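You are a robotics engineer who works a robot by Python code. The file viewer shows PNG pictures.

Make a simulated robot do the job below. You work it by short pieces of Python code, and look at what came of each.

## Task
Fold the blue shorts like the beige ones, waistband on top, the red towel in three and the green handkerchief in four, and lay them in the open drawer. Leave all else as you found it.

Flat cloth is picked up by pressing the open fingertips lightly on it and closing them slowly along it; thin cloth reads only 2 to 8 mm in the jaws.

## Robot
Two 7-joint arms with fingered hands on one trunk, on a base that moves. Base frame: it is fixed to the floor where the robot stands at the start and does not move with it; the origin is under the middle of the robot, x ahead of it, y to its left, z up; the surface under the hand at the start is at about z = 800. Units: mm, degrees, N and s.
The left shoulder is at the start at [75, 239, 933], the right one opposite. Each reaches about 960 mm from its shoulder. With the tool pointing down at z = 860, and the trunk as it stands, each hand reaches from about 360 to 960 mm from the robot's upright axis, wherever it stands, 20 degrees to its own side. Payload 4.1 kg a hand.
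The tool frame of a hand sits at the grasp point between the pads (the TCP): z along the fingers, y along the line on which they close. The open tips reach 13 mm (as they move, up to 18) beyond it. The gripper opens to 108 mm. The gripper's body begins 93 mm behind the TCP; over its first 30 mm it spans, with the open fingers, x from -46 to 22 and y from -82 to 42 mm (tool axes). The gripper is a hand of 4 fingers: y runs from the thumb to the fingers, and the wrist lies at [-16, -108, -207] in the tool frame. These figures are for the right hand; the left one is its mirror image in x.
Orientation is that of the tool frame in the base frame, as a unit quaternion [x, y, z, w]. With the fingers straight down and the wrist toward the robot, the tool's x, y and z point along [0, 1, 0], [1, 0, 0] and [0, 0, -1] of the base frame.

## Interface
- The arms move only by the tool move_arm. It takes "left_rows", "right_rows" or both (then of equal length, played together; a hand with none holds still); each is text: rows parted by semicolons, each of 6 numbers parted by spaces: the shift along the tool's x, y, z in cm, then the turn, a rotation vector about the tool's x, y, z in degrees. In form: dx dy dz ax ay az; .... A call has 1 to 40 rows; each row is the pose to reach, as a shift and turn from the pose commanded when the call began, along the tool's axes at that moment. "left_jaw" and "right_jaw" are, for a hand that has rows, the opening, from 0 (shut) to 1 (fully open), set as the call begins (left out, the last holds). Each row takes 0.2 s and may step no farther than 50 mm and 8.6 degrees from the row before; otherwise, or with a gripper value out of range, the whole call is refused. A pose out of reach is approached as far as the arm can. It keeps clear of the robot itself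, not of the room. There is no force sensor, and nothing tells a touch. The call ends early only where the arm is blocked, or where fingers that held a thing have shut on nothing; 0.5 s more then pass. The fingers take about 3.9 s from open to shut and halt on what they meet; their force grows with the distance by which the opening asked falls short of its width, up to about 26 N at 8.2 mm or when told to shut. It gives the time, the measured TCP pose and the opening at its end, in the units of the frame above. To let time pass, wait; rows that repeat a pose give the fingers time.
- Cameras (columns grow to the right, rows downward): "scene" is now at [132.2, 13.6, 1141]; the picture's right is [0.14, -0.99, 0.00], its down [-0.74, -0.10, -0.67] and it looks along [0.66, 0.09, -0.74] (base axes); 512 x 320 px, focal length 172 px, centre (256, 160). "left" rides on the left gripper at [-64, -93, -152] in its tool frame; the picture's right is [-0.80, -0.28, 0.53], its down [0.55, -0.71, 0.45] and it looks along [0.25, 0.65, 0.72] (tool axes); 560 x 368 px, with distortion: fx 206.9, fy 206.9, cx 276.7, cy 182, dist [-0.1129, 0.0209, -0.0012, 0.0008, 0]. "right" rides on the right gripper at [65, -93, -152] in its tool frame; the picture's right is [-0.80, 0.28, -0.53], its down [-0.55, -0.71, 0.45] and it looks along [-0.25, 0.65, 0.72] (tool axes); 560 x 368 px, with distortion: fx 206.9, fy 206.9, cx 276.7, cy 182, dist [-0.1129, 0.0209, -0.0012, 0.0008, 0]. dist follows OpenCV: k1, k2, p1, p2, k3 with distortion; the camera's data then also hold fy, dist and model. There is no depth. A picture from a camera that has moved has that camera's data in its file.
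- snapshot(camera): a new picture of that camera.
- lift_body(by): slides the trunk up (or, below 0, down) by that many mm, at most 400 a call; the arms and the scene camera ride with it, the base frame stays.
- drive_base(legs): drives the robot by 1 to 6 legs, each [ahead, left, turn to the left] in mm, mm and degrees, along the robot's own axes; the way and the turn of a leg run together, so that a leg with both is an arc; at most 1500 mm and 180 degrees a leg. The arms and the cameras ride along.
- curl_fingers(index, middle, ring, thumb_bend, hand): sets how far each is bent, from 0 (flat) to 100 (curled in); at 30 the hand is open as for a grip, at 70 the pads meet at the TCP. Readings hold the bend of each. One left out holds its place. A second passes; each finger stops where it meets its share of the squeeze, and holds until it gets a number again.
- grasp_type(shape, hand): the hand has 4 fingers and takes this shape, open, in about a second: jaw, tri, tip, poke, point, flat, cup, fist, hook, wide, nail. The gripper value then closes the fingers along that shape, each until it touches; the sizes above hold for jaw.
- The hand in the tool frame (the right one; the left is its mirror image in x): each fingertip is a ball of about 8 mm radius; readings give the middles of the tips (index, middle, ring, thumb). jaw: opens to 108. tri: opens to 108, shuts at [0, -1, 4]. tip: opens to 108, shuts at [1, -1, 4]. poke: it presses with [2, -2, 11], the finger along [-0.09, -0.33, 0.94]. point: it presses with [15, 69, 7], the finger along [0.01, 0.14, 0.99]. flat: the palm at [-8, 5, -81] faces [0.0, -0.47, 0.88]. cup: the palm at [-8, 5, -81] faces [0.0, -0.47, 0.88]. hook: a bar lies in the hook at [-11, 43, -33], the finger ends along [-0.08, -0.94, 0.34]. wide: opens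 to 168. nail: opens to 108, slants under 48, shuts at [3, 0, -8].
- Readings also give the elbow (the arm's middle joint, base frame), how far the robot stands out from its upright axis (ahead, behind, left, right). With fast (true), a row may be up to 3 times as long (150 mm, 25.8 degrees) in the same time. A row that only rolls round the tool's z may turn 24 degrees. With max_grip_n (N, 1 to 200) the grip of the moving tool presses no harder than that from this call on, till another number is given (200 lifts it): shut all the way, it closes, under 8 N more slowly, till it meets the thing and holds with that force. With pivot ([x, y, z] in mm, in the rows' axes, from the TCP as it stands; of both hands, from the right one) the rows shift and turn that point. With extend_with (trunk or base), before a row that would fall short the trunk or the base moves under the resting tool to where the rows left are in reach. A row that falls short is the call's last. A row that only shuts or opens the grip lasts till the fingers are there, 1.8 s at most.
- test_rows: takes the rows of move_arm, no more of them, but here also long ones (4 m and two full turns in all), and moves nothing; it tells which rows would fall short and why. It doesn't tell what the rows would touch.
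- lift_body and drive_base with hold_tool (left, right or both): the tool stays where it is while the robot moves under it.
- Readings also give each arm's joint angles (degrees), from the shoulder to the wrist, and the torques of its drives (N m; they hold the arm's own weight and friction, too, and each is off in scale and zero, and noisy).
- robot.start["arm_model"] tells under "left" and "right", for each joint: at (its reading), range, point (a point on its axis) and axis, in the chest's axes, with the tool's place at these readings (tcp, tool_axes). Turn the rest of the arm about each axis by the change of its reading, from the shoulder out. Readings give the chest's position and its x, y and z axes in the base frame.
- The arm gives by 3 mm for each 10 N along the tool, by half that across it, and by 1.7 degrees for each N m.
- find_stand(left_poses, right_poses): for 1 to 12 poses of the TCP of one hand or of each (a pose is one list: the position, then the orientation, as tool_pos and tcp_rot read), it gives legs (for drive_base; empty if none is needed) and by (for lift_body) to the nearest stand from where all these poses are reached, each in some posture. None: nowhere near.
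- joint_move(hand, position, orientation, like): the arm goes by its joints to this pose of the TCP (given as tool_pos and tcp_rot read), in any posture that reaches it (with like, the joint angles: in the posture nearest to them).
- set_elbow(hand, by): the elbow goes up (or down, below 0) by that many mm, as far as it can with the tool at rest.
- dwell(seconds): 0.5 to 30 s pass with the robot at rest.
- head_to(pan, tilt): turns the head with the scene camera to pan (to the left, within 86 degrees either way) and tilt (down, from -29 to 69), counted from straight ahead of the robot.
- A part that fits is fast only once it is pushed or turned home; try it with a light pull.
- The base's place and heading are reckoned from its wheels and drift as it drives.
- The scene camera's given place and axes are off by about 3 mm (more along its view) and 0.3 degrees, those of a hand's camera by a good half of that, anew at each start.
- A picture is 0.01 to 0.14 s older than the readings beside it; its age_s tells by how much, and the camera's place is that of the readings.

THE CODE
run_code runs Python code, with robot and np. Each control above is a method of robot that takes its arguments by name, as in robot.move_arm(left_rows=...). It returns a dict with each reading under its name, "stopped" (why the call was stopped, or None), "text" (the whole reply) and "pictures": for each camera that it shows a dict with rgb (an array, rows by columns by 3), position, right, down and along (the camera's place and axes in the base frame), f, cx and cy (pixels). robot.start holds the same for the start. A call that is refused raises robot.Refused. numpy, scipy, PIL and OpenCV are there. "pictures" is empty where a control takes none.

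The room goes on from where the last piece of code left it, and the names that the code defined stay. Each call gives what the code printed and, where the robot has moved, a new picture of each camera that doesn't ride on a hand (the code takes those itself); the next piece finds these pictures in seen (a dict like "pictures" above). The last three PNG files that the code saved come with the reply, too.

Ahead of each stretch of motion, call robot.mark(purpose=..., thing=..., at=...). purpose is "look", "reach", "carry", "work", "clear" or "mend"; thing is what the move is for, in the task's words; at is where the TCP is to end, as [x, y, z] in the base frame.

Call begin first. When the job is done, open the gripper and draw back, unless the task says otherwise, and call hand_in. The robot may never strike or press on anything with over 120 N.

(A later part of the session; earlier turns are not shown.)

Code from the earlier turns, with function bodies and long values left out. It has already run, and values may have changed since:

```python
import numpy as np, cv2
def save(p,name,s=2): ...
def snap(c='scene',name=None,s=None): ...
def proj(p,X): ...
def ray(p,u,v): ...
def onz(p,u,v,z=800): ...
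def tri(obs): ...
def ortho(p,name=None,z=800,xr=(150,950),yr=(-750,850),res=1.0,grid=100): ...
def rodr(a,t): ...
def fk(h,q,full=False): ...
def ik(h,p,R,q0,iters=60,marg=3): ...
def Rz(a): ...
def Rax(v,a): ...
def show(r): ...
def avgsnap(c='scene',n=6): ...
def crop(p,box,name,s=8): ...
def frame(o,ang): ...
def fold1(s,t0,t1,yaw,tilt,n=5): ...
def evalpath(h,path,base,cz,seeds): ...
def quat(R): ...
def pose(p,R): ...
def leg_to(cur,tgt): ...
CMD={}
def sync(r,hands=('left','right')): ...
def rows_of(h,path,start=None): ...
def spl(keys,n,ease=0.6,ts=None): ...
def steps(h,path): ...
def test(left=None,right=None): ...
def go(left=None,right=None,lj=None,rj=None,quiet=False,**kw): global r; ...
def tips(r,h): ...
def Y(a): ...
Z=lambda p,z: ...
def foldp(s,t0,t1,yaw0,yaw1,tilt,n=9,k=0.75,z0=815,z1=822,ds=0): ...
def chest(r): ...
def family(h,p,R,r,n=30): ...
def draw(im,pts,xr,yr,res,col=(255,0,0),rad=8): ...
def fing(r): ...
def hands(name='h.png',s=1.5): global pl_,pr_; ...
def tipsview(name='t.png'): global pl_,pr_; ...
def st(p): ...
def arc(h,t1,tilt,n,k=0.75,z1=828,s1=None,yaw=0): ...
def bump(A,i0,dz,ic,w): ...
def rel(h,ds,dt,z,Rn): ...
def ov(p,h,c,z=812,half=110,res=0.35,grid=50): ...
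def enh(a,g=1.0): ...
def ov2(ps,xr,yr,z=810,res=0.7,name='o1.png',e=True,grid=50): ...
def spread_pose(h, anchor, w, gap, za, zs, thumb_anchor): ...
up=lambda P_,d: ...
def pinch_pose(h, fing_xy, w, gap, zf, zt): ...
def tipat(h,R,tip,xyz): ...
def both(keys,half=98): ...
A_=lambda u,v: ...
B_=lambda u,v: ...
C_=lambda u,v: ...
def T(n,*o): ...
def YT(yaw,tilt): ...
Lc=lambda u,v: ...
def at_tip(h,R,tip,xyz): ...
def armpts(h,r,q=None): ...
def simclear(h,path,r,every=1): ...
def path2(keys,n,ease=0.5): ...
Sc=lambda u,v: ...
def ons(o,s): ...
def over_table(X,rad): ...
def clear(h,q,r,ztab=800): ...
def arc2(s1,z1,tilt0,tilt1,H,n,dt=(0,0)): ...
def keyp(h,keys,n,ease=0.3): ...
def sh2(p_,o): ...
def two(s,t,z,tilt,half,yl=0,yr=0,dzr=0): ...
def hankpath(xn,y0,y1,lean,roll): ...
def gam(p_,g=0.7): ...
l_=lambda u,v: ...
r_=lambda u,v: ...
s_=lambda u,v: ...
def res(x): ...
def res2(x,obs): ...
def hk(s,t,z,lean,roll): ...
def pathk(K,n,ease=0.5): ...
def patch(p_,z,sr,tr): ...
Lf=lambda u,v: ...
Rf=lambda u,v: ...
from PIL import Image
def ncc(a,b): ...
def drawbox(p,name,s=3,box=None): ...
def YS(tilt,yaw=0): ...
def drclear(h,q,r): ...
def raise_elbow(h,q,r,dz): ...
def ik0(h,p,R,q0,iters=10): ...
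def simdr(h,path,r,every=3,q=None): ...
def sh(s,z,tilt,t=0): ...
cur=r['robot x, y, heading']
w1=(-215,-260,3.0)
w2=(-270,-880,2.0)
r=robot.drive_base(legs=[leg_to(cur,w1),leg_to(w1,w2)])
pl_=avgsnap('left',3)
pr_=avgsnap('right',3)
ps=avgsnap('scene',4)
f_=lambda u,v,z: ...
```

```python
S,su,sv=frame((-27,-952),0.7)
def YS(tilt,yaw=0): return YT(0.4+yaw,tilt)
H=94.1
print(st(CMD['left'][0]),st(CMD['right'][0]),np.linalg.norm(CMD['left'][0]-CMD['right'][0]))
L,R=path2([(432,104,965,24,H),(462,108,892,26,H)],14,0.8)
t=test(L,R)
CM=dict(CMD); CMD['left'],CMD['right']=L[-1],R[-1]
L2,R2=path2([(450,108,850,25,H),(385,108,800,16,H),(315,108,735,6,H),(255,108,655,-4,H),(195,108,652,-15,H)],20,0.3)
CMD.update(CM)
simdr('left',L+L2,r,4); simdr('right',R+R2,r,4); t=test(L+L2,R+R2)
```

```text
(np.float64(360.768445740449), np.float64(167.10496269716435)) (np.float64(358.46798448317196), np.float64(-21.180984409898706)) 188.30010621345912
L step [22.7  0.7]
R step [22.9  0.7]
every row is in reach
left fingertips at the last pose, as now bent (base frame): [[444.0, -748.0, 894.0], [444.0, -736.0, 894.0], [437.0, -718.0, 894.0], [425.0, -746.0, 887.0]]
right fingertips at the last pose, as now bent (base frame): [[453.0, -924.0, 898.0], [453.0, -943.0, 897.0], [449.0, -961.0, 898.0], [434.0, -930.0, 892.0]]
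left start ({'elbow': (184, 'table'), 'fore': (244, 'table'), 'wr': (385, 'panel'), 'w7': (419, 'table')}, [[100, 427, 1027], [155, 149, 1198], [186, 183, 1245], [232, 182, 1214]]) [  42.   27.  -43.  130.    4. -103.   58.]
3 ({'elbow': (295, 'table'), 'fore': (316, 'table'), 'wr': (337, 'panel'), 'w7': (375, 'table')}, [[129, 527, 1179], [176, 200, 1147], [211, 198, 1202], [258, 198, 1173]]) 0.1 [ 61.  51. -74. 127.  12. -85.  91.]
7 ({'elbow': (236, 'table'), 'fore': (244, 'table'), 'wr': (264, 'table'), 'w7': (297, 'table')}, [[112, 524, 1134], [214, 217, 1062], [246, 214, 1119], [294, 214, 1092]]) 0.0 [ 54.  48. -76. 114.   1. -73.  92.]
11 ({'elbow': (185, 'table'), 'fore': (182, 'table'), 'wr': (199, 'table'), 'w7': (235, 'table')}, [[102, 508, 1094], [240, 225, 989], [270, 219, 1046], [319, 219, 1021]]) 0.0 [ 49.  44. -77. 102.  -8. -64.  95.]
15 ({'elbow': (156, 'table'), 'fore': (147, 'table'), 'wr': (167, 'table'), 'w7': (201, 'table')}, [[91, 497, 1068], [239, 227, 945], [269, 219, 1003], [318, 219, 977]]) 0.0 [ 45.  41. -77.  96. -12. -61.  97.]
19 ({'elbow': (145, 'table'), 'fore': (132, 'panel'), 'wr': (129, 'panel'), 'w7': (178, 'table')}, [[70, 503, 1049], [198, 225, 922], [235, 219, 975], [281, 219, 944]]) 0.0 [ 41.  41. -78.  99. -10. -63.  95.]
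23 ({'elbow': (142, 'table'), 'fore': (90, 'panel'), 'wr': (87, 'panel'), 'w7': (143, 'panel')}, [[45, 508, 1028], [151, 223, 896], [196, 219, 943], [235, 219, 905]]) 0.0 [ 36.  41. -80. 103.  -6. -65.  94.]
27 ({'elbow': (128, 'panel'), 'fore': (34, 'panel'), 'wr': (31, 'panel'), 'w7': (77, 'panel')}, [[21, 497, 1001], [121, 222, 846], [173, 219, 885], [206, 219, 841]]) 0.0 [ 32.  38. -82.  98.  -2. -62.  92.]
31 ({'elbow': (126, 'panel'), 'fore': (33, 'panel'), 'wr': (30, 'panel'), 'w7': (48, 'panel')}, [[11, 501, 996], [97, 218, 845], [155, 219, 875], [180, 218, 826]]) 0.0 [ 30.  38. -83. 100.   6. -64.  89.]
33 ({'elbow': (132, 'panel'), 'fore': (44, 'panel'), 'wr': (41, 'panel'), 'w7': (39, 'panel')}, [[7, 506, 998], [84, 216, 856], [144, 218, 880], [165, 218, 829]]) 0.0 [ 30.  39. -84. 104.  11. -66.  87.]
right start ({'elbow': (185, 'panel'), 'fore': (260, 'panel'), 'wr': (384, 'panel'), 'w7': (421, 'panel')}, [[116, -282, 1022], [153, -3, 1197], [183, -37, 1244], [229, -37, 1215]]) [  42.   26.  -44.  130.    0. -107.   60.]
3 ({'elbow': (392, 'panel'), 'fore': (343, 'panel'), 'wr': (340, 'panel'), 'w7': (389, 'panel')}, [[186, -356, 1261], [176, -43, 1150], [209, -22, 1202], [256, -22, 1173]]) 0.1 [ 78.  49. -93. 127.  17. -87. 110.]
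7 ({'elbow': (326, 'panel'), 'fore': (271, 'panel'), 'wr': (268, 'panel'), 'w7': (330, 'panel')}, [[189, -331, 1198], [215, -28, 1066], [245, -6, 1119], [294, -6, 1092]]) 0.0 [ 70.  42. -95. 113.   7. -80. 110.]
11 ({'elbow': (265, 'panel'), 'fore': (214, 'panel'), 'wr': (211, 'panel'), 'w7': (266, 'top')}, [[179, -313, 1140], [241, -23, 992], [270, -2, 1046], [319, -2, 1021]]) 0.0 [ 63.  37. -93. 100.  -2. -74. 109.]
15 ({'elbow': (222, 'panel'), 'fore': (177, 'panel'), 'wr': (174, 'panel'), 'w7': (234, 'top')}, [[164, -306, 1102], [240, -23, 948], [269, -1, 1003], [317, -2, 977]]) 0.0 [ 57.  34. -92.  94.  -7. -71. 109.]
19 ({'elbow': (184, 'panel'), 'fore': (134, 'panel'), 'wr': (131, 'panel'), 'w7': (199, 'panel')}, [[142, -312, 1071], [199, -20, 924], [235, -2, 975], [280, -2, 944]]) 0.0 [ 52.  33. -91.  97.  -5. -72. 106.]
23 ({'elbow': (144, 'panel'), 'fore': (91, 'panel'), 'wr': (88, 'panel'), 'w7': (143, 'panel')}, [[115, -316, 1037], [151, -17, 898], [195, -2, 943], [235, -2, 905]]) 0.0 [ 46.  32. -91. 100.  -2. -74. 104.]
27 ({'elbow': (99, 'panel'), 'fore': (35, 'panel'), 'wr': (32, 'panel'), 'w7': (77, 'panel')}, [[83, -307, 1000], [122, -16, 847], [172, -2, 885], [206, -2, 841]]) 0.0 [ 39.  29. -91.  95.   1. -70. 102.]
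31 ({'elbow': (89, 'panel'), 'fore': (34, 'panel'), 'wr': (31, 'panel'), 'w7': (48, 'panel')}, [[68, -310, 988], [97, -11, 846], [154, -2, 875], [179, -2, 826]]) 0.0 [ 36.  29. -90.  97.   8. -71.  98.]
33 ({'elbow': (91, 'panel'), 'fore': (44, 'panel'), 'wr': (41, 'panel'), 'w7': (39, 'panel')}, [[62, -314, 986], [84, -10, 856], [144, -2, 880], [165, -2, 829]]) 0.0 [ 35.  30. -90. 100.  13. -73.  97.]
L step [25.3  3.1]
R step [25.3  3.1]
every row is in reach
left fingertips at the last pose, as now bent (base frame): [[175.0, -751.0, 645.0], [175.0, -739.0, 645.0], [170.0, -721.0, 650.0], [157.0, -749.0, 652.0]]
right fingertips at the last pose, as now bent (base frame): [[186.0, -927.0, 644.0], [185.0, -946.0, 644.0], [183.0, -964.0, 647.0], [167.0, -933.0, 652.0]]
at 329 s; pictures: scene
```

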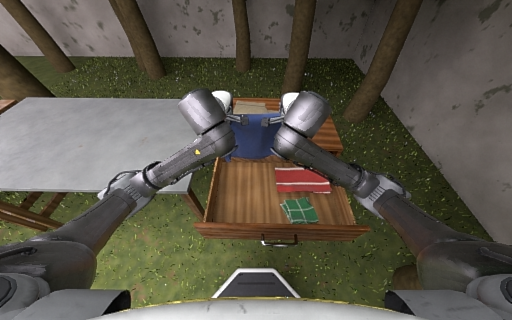

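```python
go(L,R); fing(r)
for h in ('left','right'): print(drclear(h,np.array(r[h+'_joint angles']),r))
pl_=snap('left'); pr_=snap('right'); ps=avgsnap('scene',2)
im=np.hstack([enh(pl_['rgb']),enh(pr_['rgb'])]); Image.fromarray(im).resize((1680,552),Image.LANCZOS).save('h.png')
drawbox(ps,'s.png',8,(180,110,340,240))
L2,R2=path2([(450,108,850,25,H),(385,108,800,14,H),(315,108,735,2,H),(255,108,655,-10,H),(195,108,652,-20,H)],20,0.3)
simdr('left',L2,r,4); simdr('right',R2,r,4)
```

```text
left pos [432.5, -744.6, 891.9] err [ 0.  -0.3 -0.1] [0.1 0.1 0.1] gap 5.1 q [29.3, 27.4, -47.4, 97.7, -14.7, -60.5, 65.6]
right pos [435.0, -932.7, 892.1] err [ 0.2 -0.2  0.1] [-0.   0.1  0.2] gap 14.7 q [34.3, 21.8, -54.2, 94.0, -18.2, -68.0, 72.6]
left [[-2.5, 11.0, 5.1], [8.3, 11.0, 4.3], [26.9, 5.2, 0.7], [-0.7, -9.2, 2.0]] [67.0, 68.0, 71.0, 68.0] [884.1 884.9 885.6 878.1] [22.71, 5.58, 8.67, 11.24, -1.53, 0.28, -0.06]
right [[8.8, 19.3, 2.8], [-9.8, 17.9, 4.2], [-28.3, 14.6, 0.7], [2.2, -0.7, 0.2]] [62.0, 63.0, 64.0, 73.0] [890.  888.1 889.9 883.6] [18.69, 2.42, 5.55, 7.6, -1.31, 0.11, -0.07]
({'elbow': (121, 'table'), 'fore': (143, 'table'), 'wr': (203, 'panel'), 'w7': (226, 'table')}, [[30, 442, 973], [245, 190, 980], [272, 217, 1033], [321, 217, 1008]])
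({'elbow': (125, 'panel'), 'fore': (150, 'panel'), 'wr': (200, 'panel'), 'w7': (254, 'top')}, [[72, -267, 975], [244, 17, 977], [272, -3, 1033], [321, -3, 1008]])
left start ({'elbow': (121, 'table'), 'fore': (143, 'table'), 'wr': (203, 'panel'), 'w7': (226, 'table')}, [[30, 442, 973], [245, 190, 980], [272, 217, 1033], [321, 217, 1008]]) [ 29.  27. -47.  98. -15. -60.  66.]
3 ({'elbow': (103, 'panel'), 'fore': (122, 'panel'), 'wr': (157, 'panel'), 'w7': (187, 'table')}, [[8, 440, 958], [229, 194, 935], [260, 219, 986], [307, 219, 958]]) 0.0 [ 26.  27. -49.  94. -16. -57.  67.]
7 ({'elbow': (98, 'panel'), 'fore': (111, 'panel'), 'wr': (125, 'panel'), 'w7': (170, 'table')}, [[-22, 450, 947], [183, 191, 924], [222, 219, 968], [263, 219, 932]]) 0.0 [ 21.  28. -51. 100.  -9. -65.  64.]
11 ({'elbow': (91, 'panel'), 'fore': (85, 'panel'), 'wr': (85, 'panel'), 'w7': (126, 'panel')}, [[-48, 452, 937], [151, 189, 895], [197, 219, 930], [230, 219, 886]]) 0.0 [ 17.  28. -54. 100.  -2. -68.  63.]
15 ({'elbow': (81, 'panel'), 'fore': (42, 'panel'), 'wr': (39, 'panel'), 'w7': (75, 'panel')}, [[-62, 444, 928], [135, 188, 851], [186, 219, 878], [211, 219, 829]]) 0.0 [ 15.  26. -56.  95.   3. -67.  62.]
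19 ({'elbow': (96, 'panel'), 'fore': (55, 'panel'), 'wr': (52, 'panel'), 'w7': (51, 'panel')}, [[-75, 455, 929], [110, 186, 867], [164, 218, 884], [180, 218, 831]]) 0.0 [ 14.  28. -57. 101.  12. -75.  60.]
right start ({'elbow': (125, 'panel'), 'fore': (150, 'panel'), 'wr': (200, 'panel'), 'w7': (254, 'top')}, [[72, -267, 975], [244, 17, 977], [272, -3, 1033], [321, -3, 1008]]) [ 34.  22. -54.  94. -18. -68.  73.]
3 ({'elbow': (96, 'panel'), 'fore': (121, 'panel'), 'wr': (154, 'panel'), 'w7': (222, 'panel')}, [[52, -264, 959], [228, 16, 932], [260, -1, 986], [307, -2, 958]]) 0.0 [ 31.  21. -56.  90. -19. -66.  75.]
7 ({'elbow': (80, 'panel'), 'fore': (105, 'panel'), 'wr': (122, 'panel'), 'w7': (182, 'panel')}, [[20, -269, 941], [181, 20, 922], [222, -2, 968], [263, -2, 932]]) 0.0 [ 26.  21. -57.  96. -13. -72.  71.]
11 ({'elbow': (64, 'panel'), 'fore': (82, 'panel'), 'wr': (83, 'panel'), 'w7': (126, 'panel')}, [[-10, -268, 925], [148, 21, 893], [197, -2, 930], [230, -2, 886]]) 0.0 [ 21.  20. -59.  96.  -7. -74.  69.]
15 ({'elbow': (53, 'panel'), 'fore': (40, 'panel'), 'wr': (37, 'panel'), 'w7': (75, 'panel')}, [[-28, -261, 916], [132, 22, 850], [185, -2, 878], [211, -2, 829]]) 0.0 [ 19.  18. -60.  90.  -1. -72.  69.]
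19 ({'elbow': (64, 'panel'), 'fore': (54, 'panel'), 'wr': (51, 'panel'), 'w7': (51, 'panel')}, [[-43, -269, 912], [107, 23, 866], [164, -2, 884], [180, -2, 831]]) 0.0 [ 16.  19. -61.  96.   7. -80.  67.]
at 333 s; pictures: scene, h.png, s.png
```

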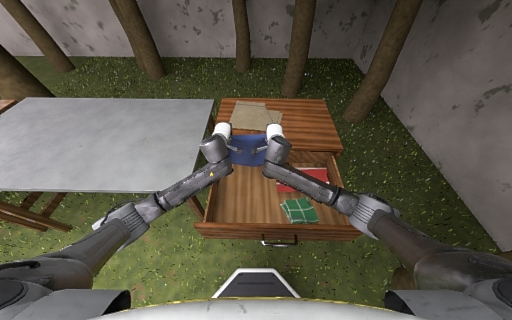

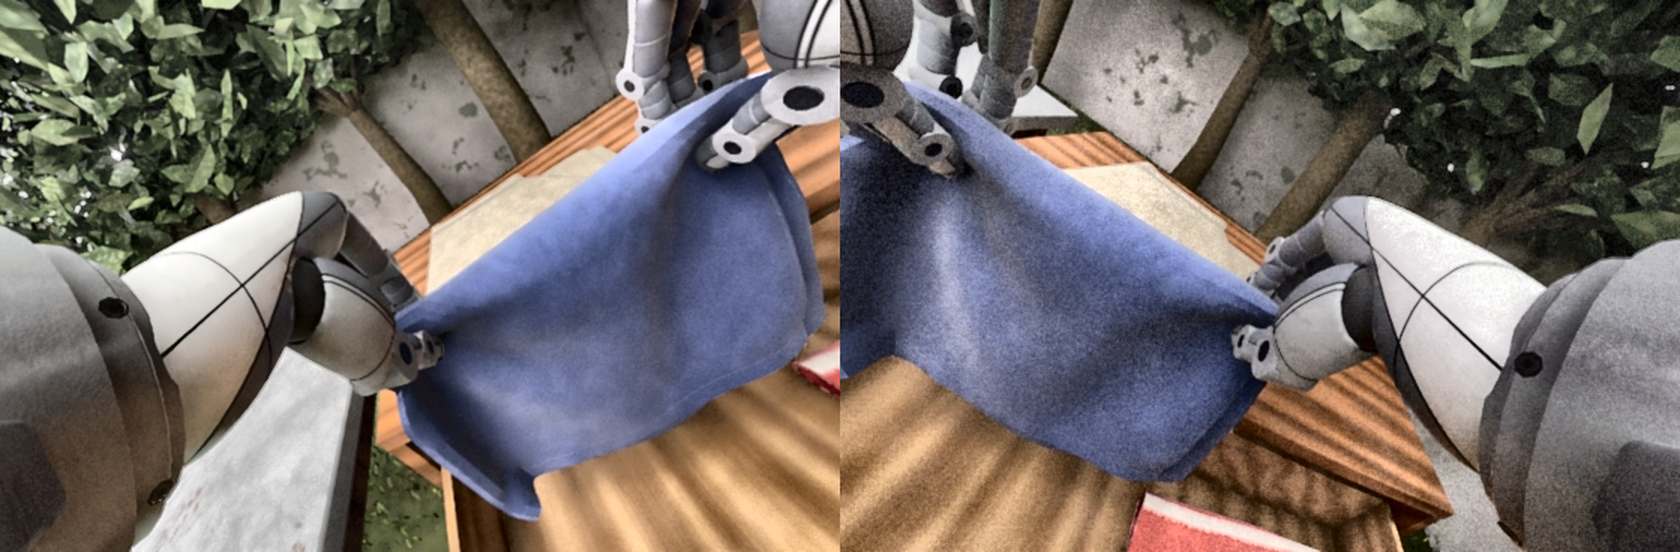

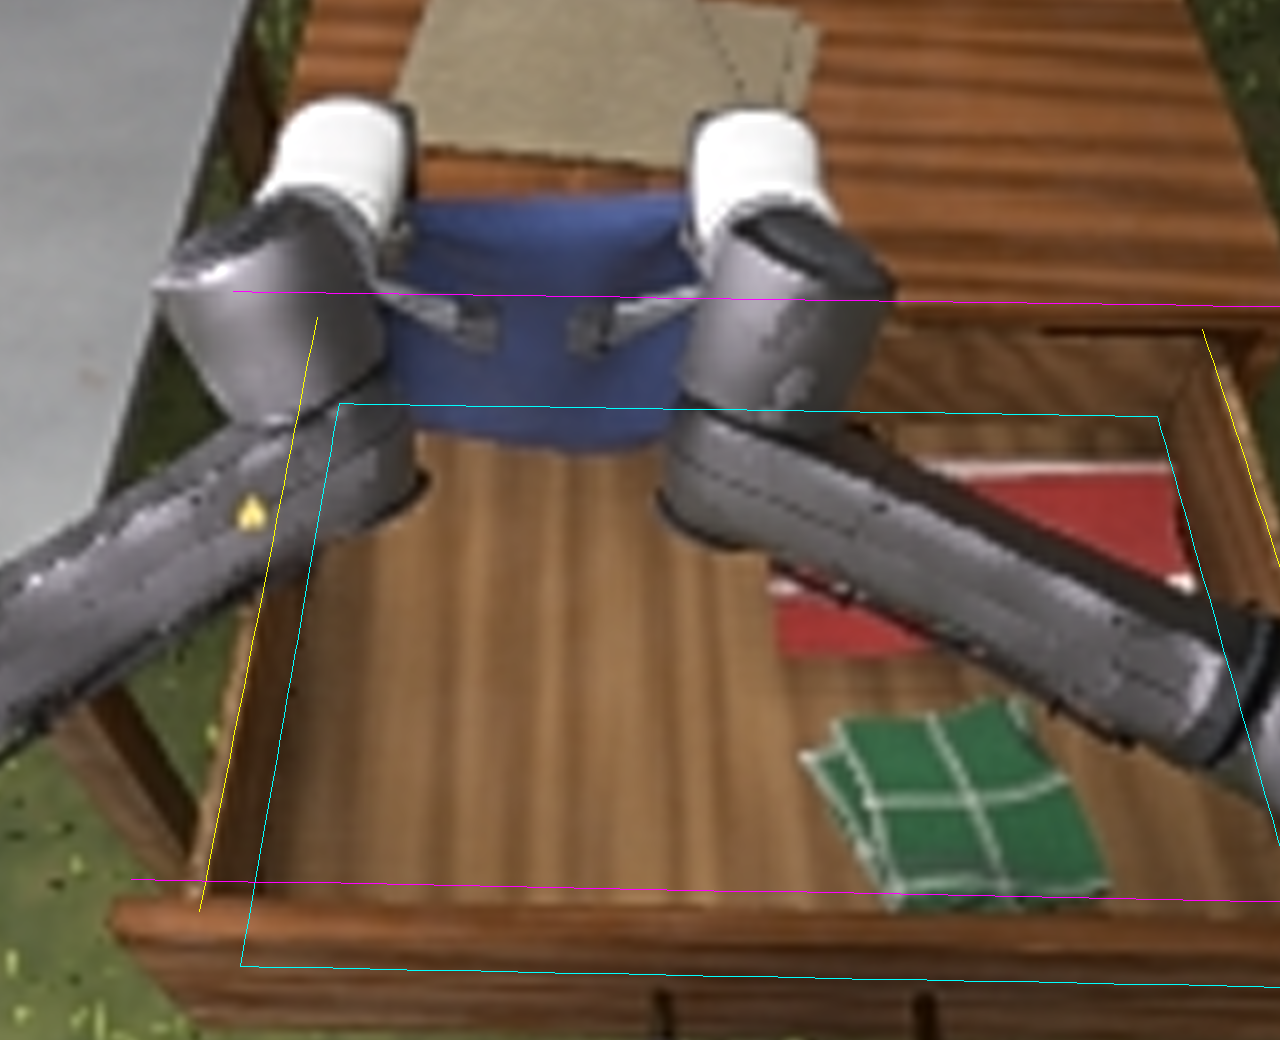

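```python
T('valley',Lf(538,476),Rf(897,357)); T('right bottom',Lf(806,345),Rf(1150,482))
L,R=path2([(460,108,852,25,H),(392,107,797,14,H),(322,106,735,3,H),(270,106,680,-6,H)],15,0.4)
t=test(L,R)
go(L,R)
for h in ('left','right'): print(drclear(h,np.array(r[h+'_joint angles']),r))
pl_=avgsnap('left',3); pr_=avgsnap('right',3); ps=avgsnap('scene',3)
im=np.hstack([enh(pl_['rgb']),enh(pr_['rgb'])]); Image.fromarray(im).resize((1680,552),Image.LANCZOS).save('h.png')
crop(ps,(180,130,340,245),'s.png',8)
```

```text
valley [ 441. -728.  687.] 0.1
right bottom [ 429. -957.  712.] 1.0
L step [26.7  2.9]
R step [26.7  2.9]
every row is in reach
left fingertips at the last pose, as now bent (base frame): [[251.0, -752.0, 674.0], [251.0, -740.0, 675.0], [245.0, -722.0, 679.0], [232.0, -750.0, 679.0]]
right fingertips at the last pose, as now bent (base frame): [[262.0, -928.0, 675.0], [261.0, -947.0, 674.0], [258.0, -965.0, 678.0], [242.0, -935.0, 680.0]]
left pos [240.9, -749.4, 680.1] err [ 0.4 -0.8  0.1] [-0.3 -0.   0.1] gap 0.6 q [15.3, 26.5, -55.0, 98.1, 0.3, -67.9, 62.1]
right pos [242.9, -937.7, 681.0] err [ 0.1 -0.9  1. ] [ 0.   0.2 -0.2] gap 14.1 q [19.2, 20.0, -60.6, 94.3, -3.0, -73.5, 70.2]
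({'elbow': (86, 'panel'), 'fore': (60, 'panel'), 'wr': (57, 'panel'), 'w7': (89, 'panel')}, [[-63, 445, 929], [133, 184, 870], [183, 215, 899], [211, 215, 852]])
({'elbow': (60, 'panel'), 'fore': (58, 'panel'), 'wr': (55, 'panel'), 'w7': (89, 'panel')}, [[-24, -272, 920], [130, 17, 868], [183, -6, 900], [211, -6, 853]])
at 337 s; pictures: scene, h.png, s.png
```

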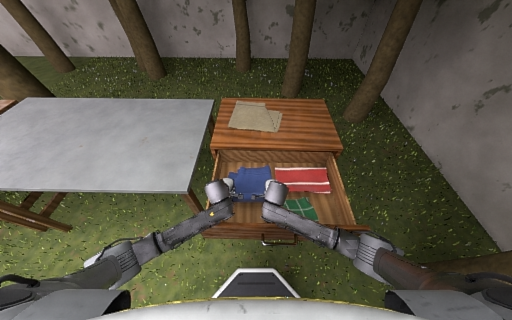

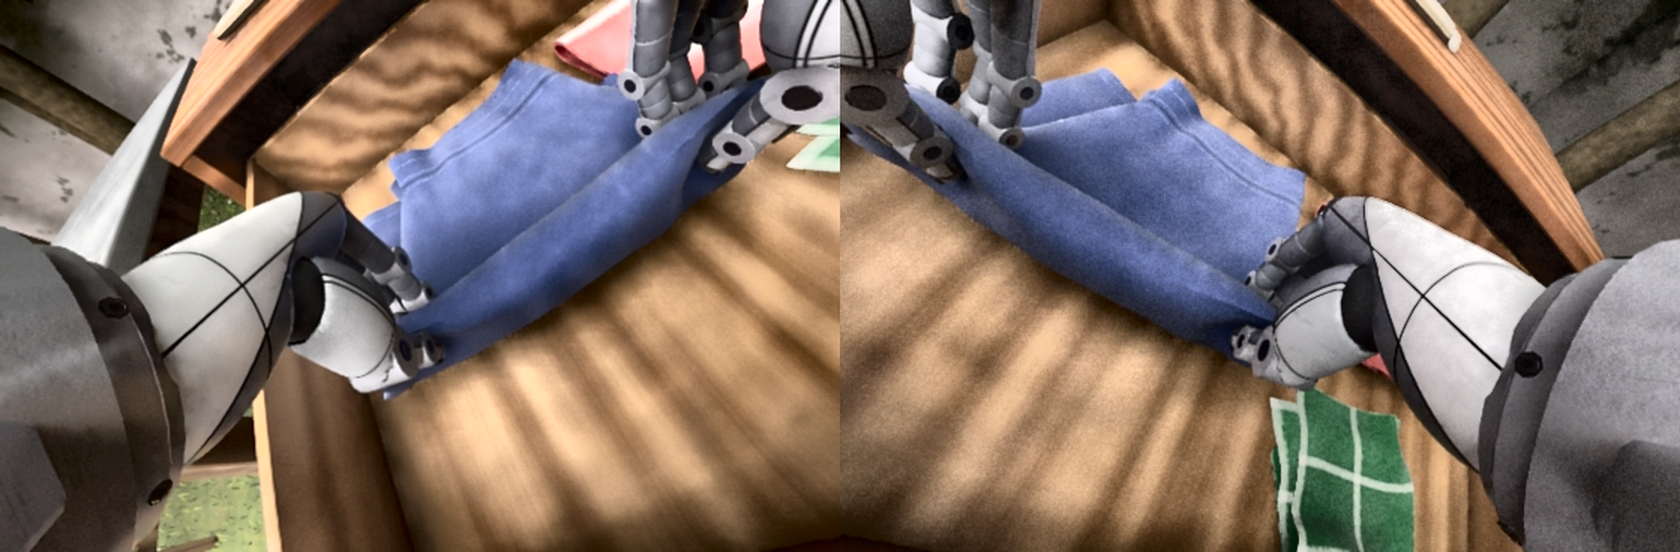

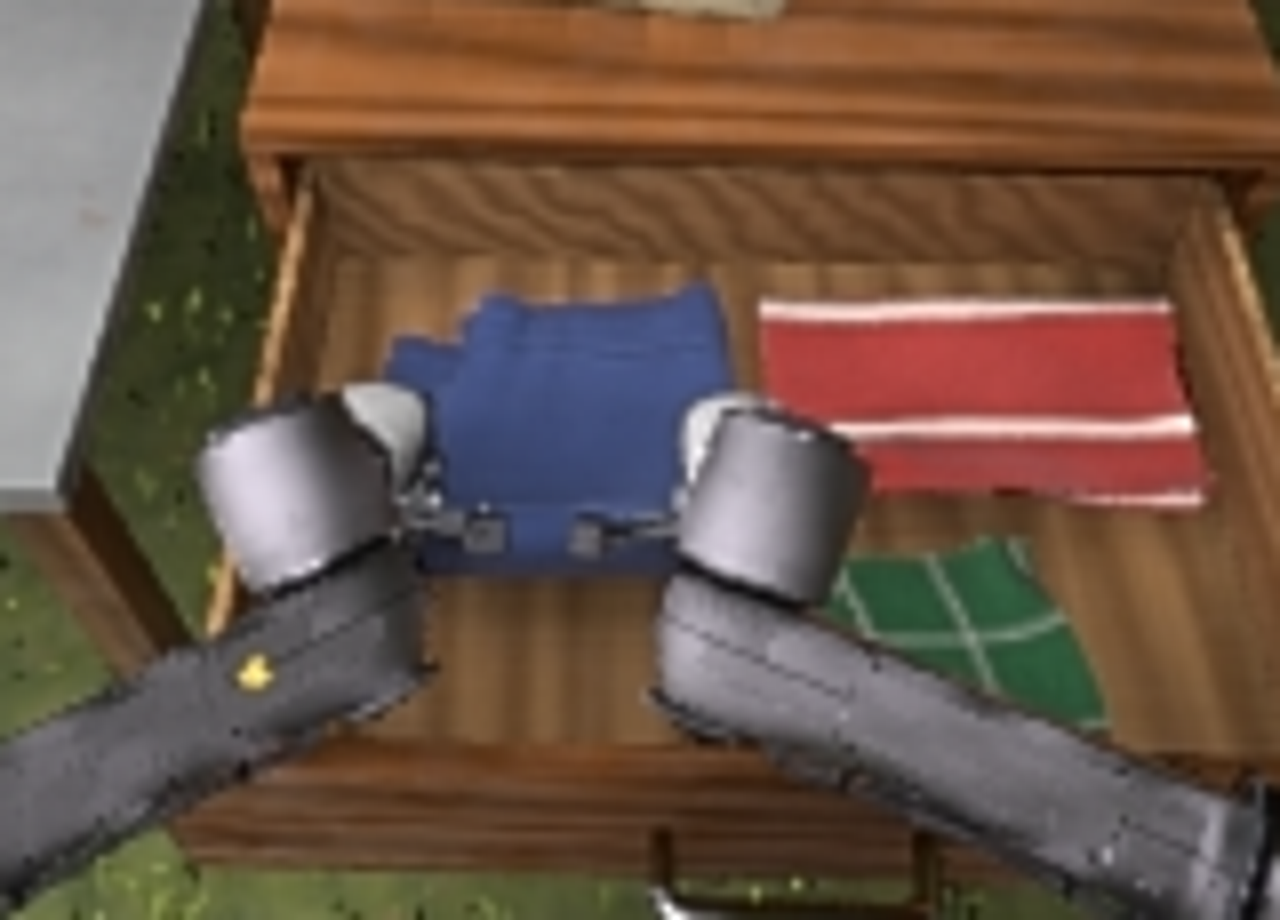

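```python
L,R=path2([(258,106,663,-7,H),(246,106,652,-8,H)],4,0.5)
go(L,R)
L,R=path2([(224,106,651,-12,H),(200,106,655,-17,H)],8,0.1)
K=two(225,106,745,-10,H)
L2=spl([L[-1],two(204,106,690,-16,H)[0],K[0]],6,0.6); R2=spl([R[-1],two(204,106,690,-16,H)[1],K[1]],6,0.6)
simdr('left',L+L2,r,4); simdr('right',R+R2,r,4)
t=test(L+L2,R+R2)
robot.mark(purpose='clear',thing='blue shorts',at=[float(v) for v in K[0][0]])
if 'every row is in reach' in t['text']:
    go(L+L2,R+R2,lj=0.40,rj=0.45)
    pl_=avgsnap('left',4); pr_=avgsnap('right',4); ps=avgsnap('scene',3)
    im=np.hstack([enh(pl_['rgb']),enh(pr_['rgb'])]); Image.fromarray(im).resize((1680,552),Image.LANCZOS).save('h.png')
    ov2([pl_,pr_],(120,520),(-1040,-630),z=625,res=0.55,name='o1.png')
```

```text
left pos [216.7, -749.3, 652.2] err [ 0.2 -0.4  0.2] [ 0.1 -0.1 -0. ] gap 0.0 q [13.5, 26.4, -56.9, 96.1, -0.6, -66.2, 63.3]
right pos [219.5, -938.0, 652.0] err [ 0.7 -0.9  0. ] [-0.1  0.1 -0.1] gap 14.1 q [16.9, 19.3, -61.6, 91.9, -3.8, -71.5, 70.7]
left start ({'elbow': (87, 'panel'), 'fore': (34, 'panel'), 'wr': (31, 'panel'), 'w7': (58, 'panel')}, [[-76, 445, 925], [115, 186, 846], [166, 214, 874], [192, 214, 826]]) [ 14.  26. -57.  96.  -1. -66.  63.]
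3 ({'elbow': (93, 'panel'), 'fore': (41, 'panel'), 'wr': (38, 'panel'), 'w7': (51, 'panel')}, [[-80, 450, 926], [108, 186, 853], [161, 217, 877], [183, 216, 826]]) 0.0 [ 13.  27. -57.  98.   4. -69.  62.]
7 ({'elbow': (98, 'panel'), 'fore': (53, 'panel'), 'wr': (50, 'panel'), 'w7': (50, 'panel')}, [[-80, 455, 928], [103, 186, 865], [157, 217, 885], [176, 216, 833]]) 0.0 [ 13.  28. -57. 101.   8. -74.  61.]
11 ({'elbow': (118, 'panel'), 'fore': (109, 'panel'), 'wr': (107, 'panel'), 'w7': (102, 'panel')}, [[-68, 474, 941], [100, 188, 922], [153, 217, 946], [176, 216, 896]]) 0.0 [ 15.  31. -57. 111.   8. -80.  64.]
13 ({'elbow': (125, 'panel'), 'fore': (125, 'panel'), 'wr': (126, 'panel'), 'w7': (124, 'panel')}, [[-58, 480, 948], [102, 189, 941], [155, 217, 968], [179, 217, 919]]) 0.0 [ 17.  32. -57. 114.   7. -81.  65.]
right start ({'elbow': (58, 'panel'), 'fore': (32, 'panel'), 'wr': (29, 'panel'), 'w7': (59, 'panel')}, [[-41, -269, 914], [113, 16, 844], [167, -6, 874], [194, -6, 826]]) [ 17.  19. -62.  92.  -4. -72.  71.]
3 ({'elbow': (62, 'panel'), 'fore': (39, 'panel'), 'wr': (36, 'panel'), 'w7': (51, 'panel')}, [[-45, -270, 912], [105, 19, 851], [160, -4, 877], [183, -4, 826]]) 0.0 [ 16.  19. -62.  94.   0. -75.  69.]
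7 ({'elbow': (67, 'panel'), 'fore': (52, 'panel'), 'wr': (49, 'panel'), 'w7': (50, 'panel')}, [[-46, -273, 913], [100, 20, 864], [157, -4, 885], [176, -4, 833]]) 0.0 [ 16.  20. -62.  97.   5. -79.  68.]
11 ({'elbow': (83, 'panel'), 'fore': (104, 'panel'), 'wr': (106, 'panel'), 'w7': (102, 'panel')}, [[-26, -290, 926], [97, 17, 921], [153, -4, 946], [176, -4, 896]]) 0.1 [ 19.  23. -62. 107.   4. -86.  71.]
13 ({'elbow': (90, 'panel'), 'fore': (115, 'panel'), 'wr': (124, 'panel'), 'w7': (124, 'panel')}, [[-10, -298, 935], [99, 15, 939], [154, -4, 968], [179, -4, 919]]) 0.1 [ 22.  25. -64. 110.   4. -88.  73.]
L step [20.3  2.1]
R step [20.3  2.1]
every row is in reach
left fingertips at the last pose, as now bent (base frame): [[202.0, -760.0, 739.0], [205.0, -739.0, 738.0], [199.0, -721.0, 743.0], [185.0, -751.0, 744.0]]
right fingertips at the last pose, as now bent (base frame): [[216.0, -930.0, 739.0], [214.0, -948.0, 738.0], [213.0, -966.0, 741.0], [197.0, -936.0, 745.0]]
left pos [195.7, -749.5, 745.6] err [ 0.2 -0.3  0.6] [ 0.1 -0.   0.1] gap 44.2 q [14.5, 30.0, -54.3, 114.3, 5.2, -83.0, 61.5]
right pos [198.1, -937.9, 745.3] err [ 0.3 -0.5  0.3] [ 0.   0.1 -0.3] gap 48.0 q [18.1, 21.9, -59.4, 110.0, 1.2, -88.4, 68.3]
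at 342 s; pictures: scene, h.png, o1.png
```

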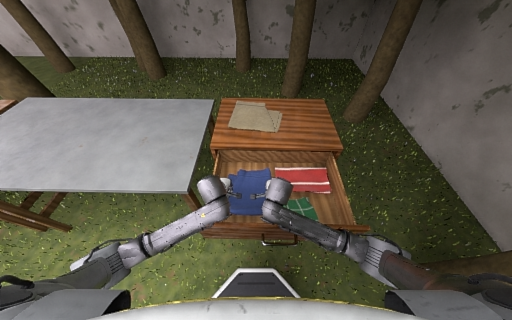

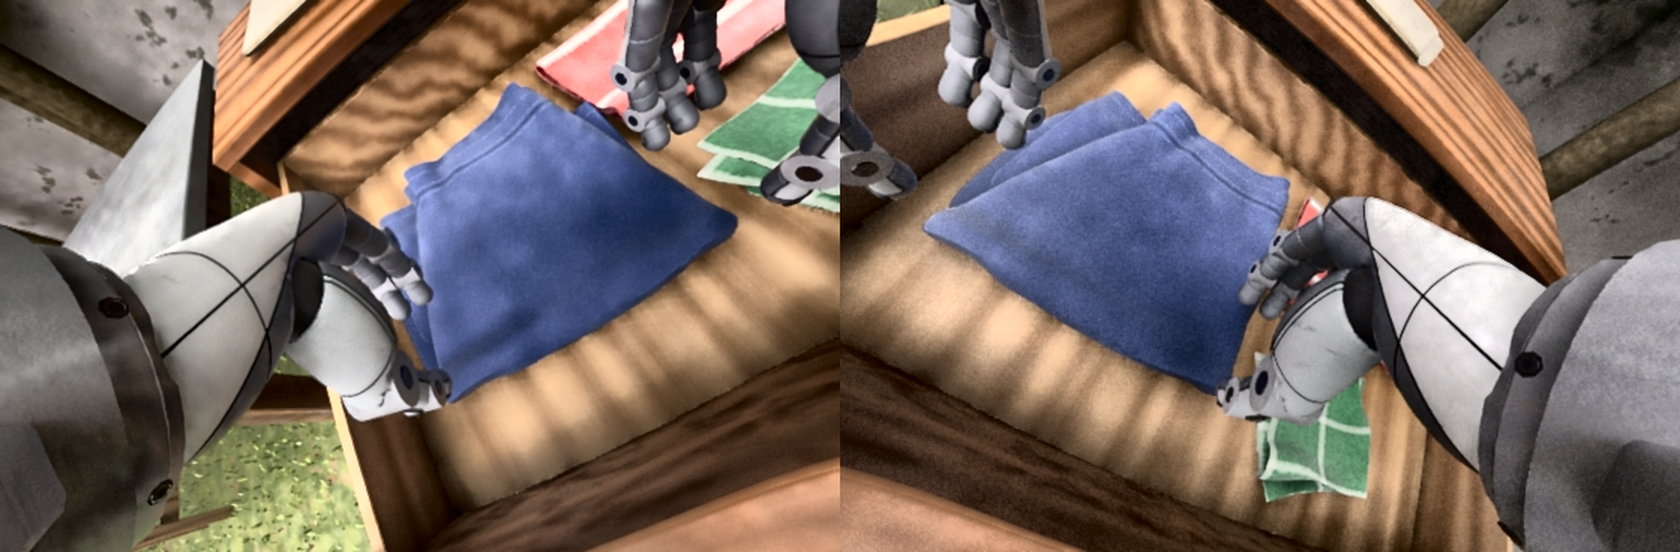

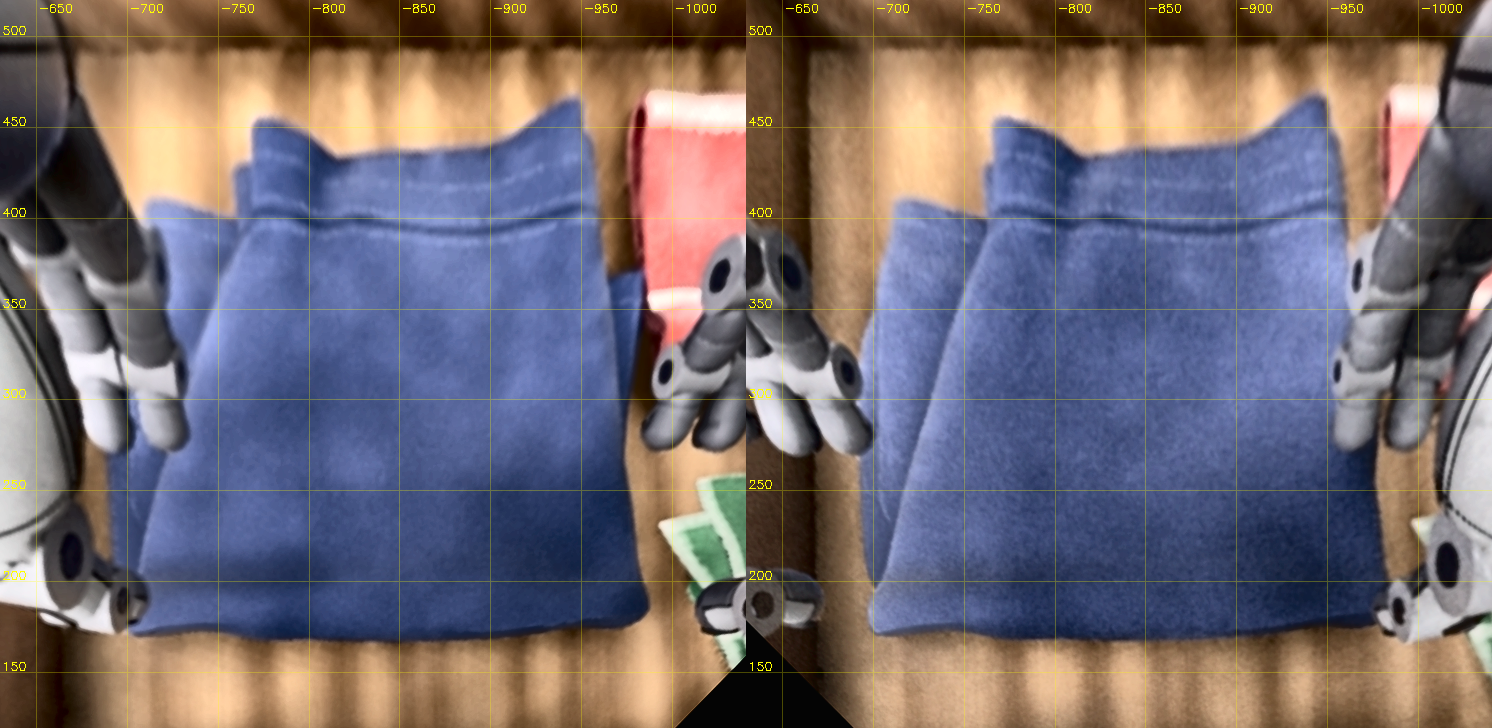

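```python
pS=(pl_,pr_)
Fb,bu,bv=frame(r['robot x, y, heading'][:2],r['robot x, y, heading'][2])
kl=[CMD['left'],(S(222,215,830),YT(0,0)),(Fb(450,235,930),YT(-6,10))]
kr=[CMD['right'],(S(222,-25,830),YT(2,0)),(Fb(450,-235,930),YT(9,10))]
L=spl(kl,13,0.6); R=spl(kr,13,0.6)
t=test(L,R)
robot.mark(purpose='clear',thing='blue shorts',at=[float(v) for v in kl[-1][0]])
if 'every row is in reach' in t['text']:
    go(L,R,lj=1.0,rj=1.0)
    pl_=avgsnap('left',6); pr_=avgsnap('right',6); ps=avgsnap('scene',6)
    hands('h.png')
    crop(ps,(185,85,385,255),'s.png',7)
    ov2([pl_,pr_],(90,520),(-1320,-640),z=625,res=0.85,name='o1.png',e=False)
```

```text
L step [22.2  2.5]
R step [26.4  2.7]
every row is in reach
left fingertips at the last pose, as now bent (base frame): [[190.0, -654.0, 931.0], [192.0, -636.0, 931.0], [194.0, -619.0, 935.0], [133.0, -638.0, 922.0]]
right fingertips at the last pose, as now bent (base frame): [[205.0, -1100.0, 932.0], [208.0, -1118.0, 932.0], [212.0, -1136.0, 935.0], [144.0, -1121.0, 921.0]]
left pos [161.6, -643.3, 930.4] err [-0.4 -0.1  0.4] [-0.3  0.1  0. ] gap 105.0 q [76.2, 74.8, -132.2, 144.0, -17.3, -67.2, 122.4]
right pos [174.2, -1113.6, 929.8] err [-0.9 -0.6 -0.2] [ 0.1  0.2 -0.2] gap 103.7 q [83.3, 71.1, -141.2, 144.1, -18.4, -69.4, 129.2]
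at 347 s; pictures: scene, h.png, s.png, o1.png
```

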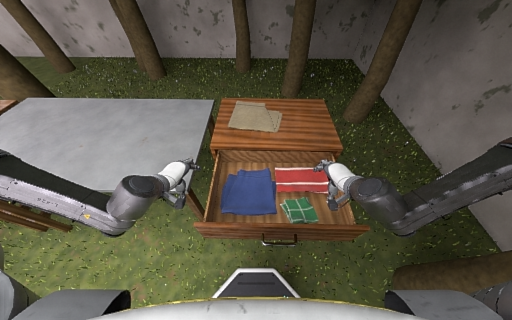

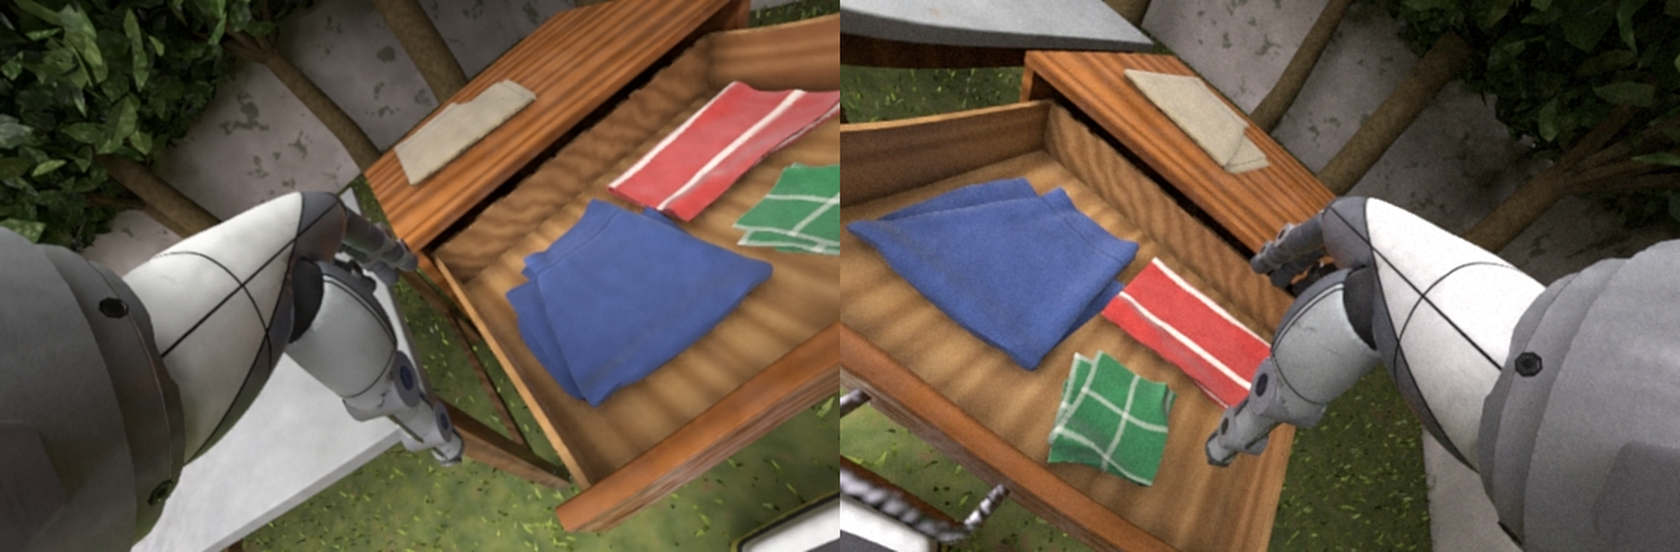

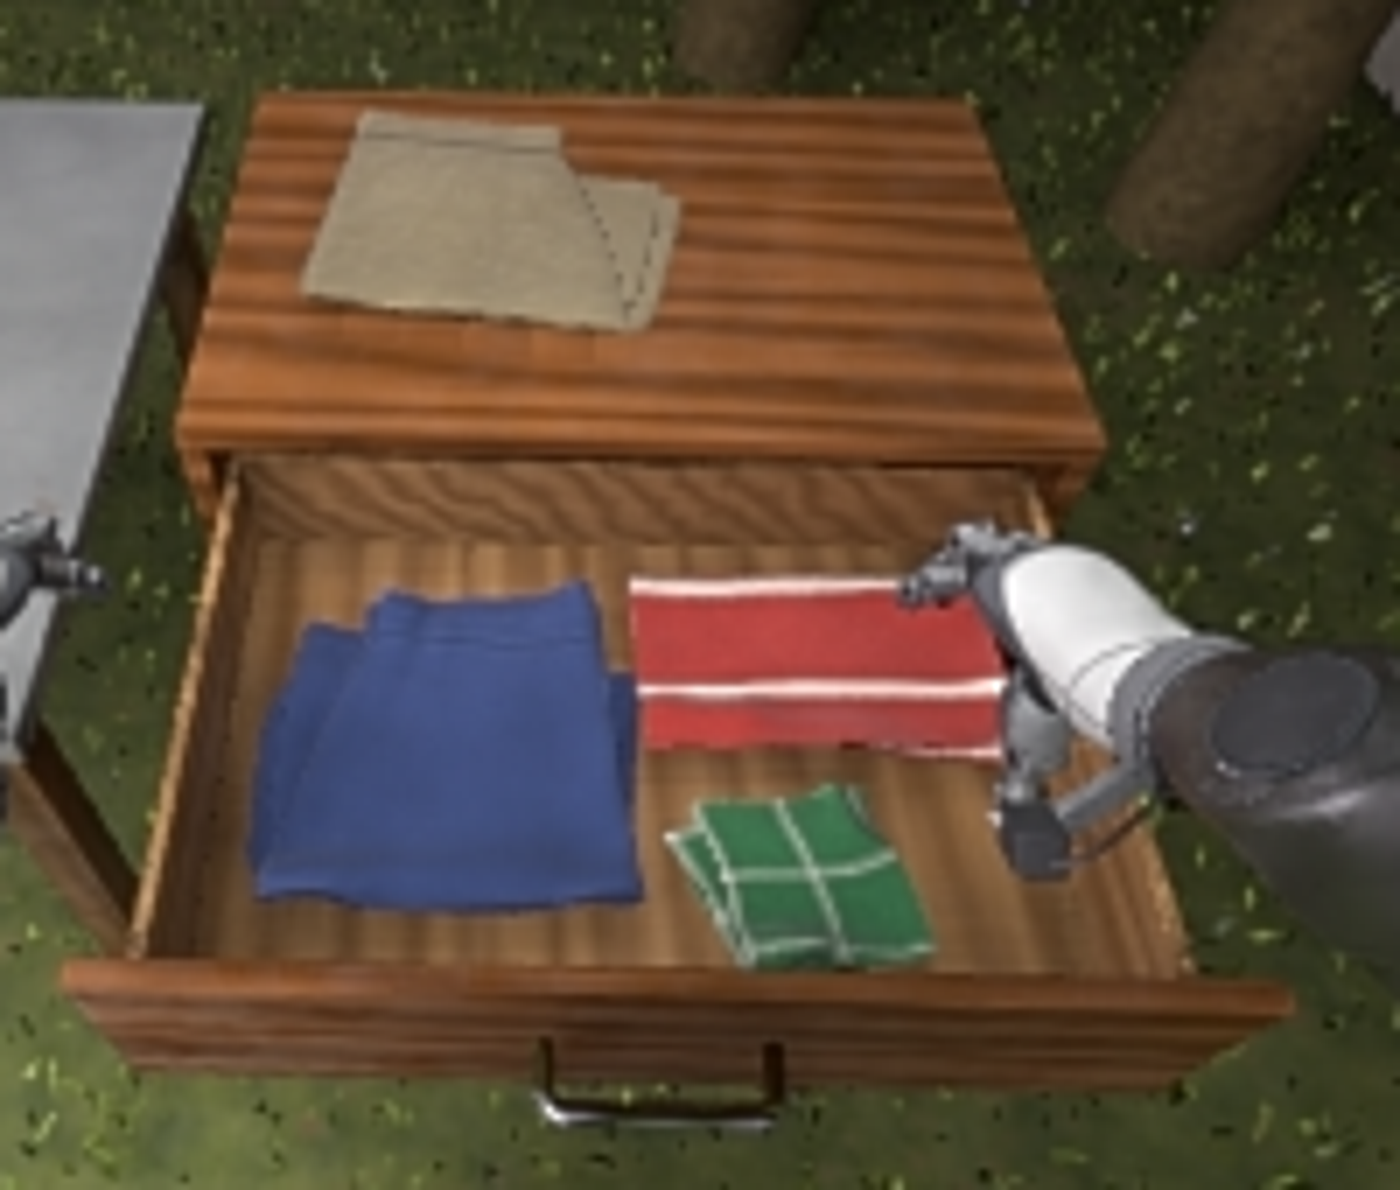

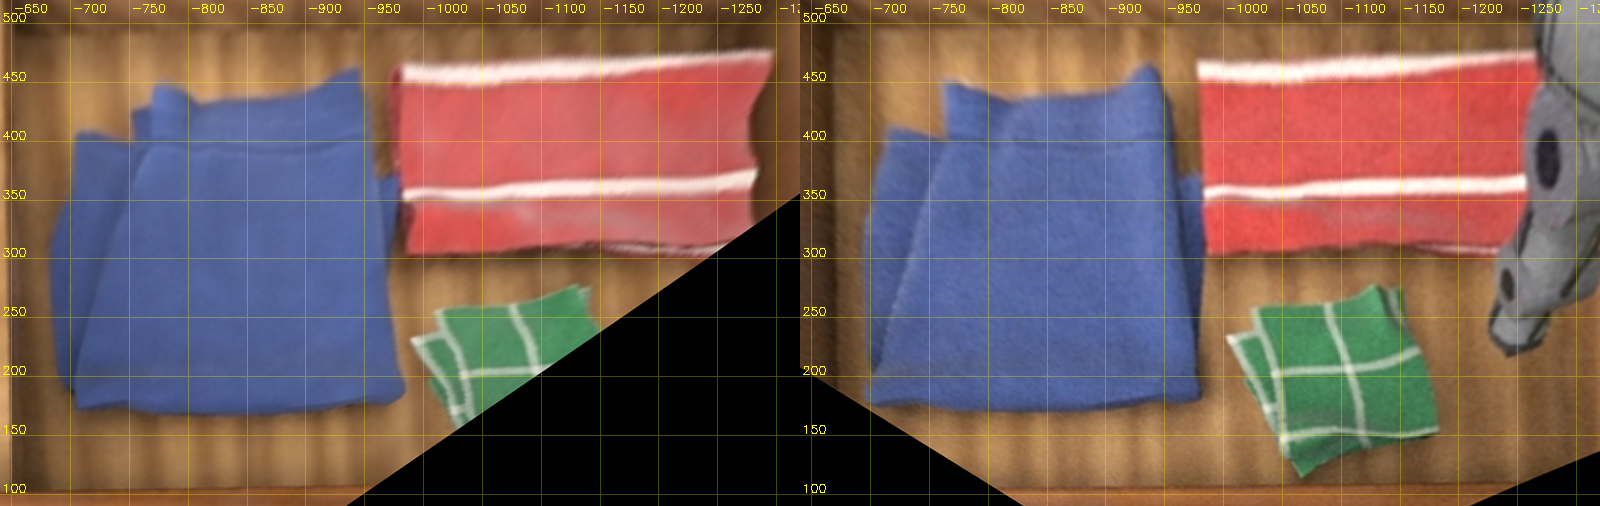

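```python
pl_=avgsnap('left',10); pr_=avgsnap('right',10)
a=enh(pl_['rgb'][115:285,325:530]); b=enh(pr_['rgb'][110:330,0:260])
Image.fromarray(a).resize((205*6,170*6),Image.LANCZOS).save('a.png')
Image.fromarray(b).resize((260*5,220*5),Image.LANCZOS).save('b.png')
for n,l,r_ in [('waist R',(595,199),(1138,244)),('waist L',(526,259),(1062,187)),('crease R',(771,267),(1033,369)),('crease L',(598,403),(850,226)),('leg L',(506,293),(1023,178)),('hem R',(645,208),(1116,281)),('towel near L',(688,221),(1101,314)),('towel stripe',(661,208),(1119,293)),('towel far L',(611,185),(1156,259)),('hank L2',(738,243),(1076,353)),('hank L1',(735,224),(1099,352)),('hank far crease',(797,164),(1166,384))]:
    T(n,Lf(*l),Rf(*r_))
b1=ortho(ps,None,z=785,xr=(560,920),yr=(-1060,-660),res=0.6,grid=50); b2=ortho(ps,None,z=625,xr=(130,490),yr=(-1040,-640),res=0.6,grid=50)
Image.fromarray(np.hstack([b1,b2])).save('o1.png')
```

```text
waist R [ 453. -941.  635.] 0.6
waist L [ 437. -774.  638.] 0.9
crease R [ 184. -979.  627.] 0.2
crease L [ 173. -712.  639.] 2.0
leg L [ 418. -708.  615.] 0.1
hem R [ 363. -966.  636.] 0.6
towel near L [ 305. -987.  625.] 0.2
towel stripe [ 350. -983.  630.] 0.0
towel far L [ 458. -982.  630.] 0.3
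hank L2 [  240. -1000.   611.] 0.1
hank L1 [  261. -1023.   613.] 0.3
hank far crease [  268. -1127.   639.] 1.3
at 347 s; pictures: a.png, b.png, o1.png
```

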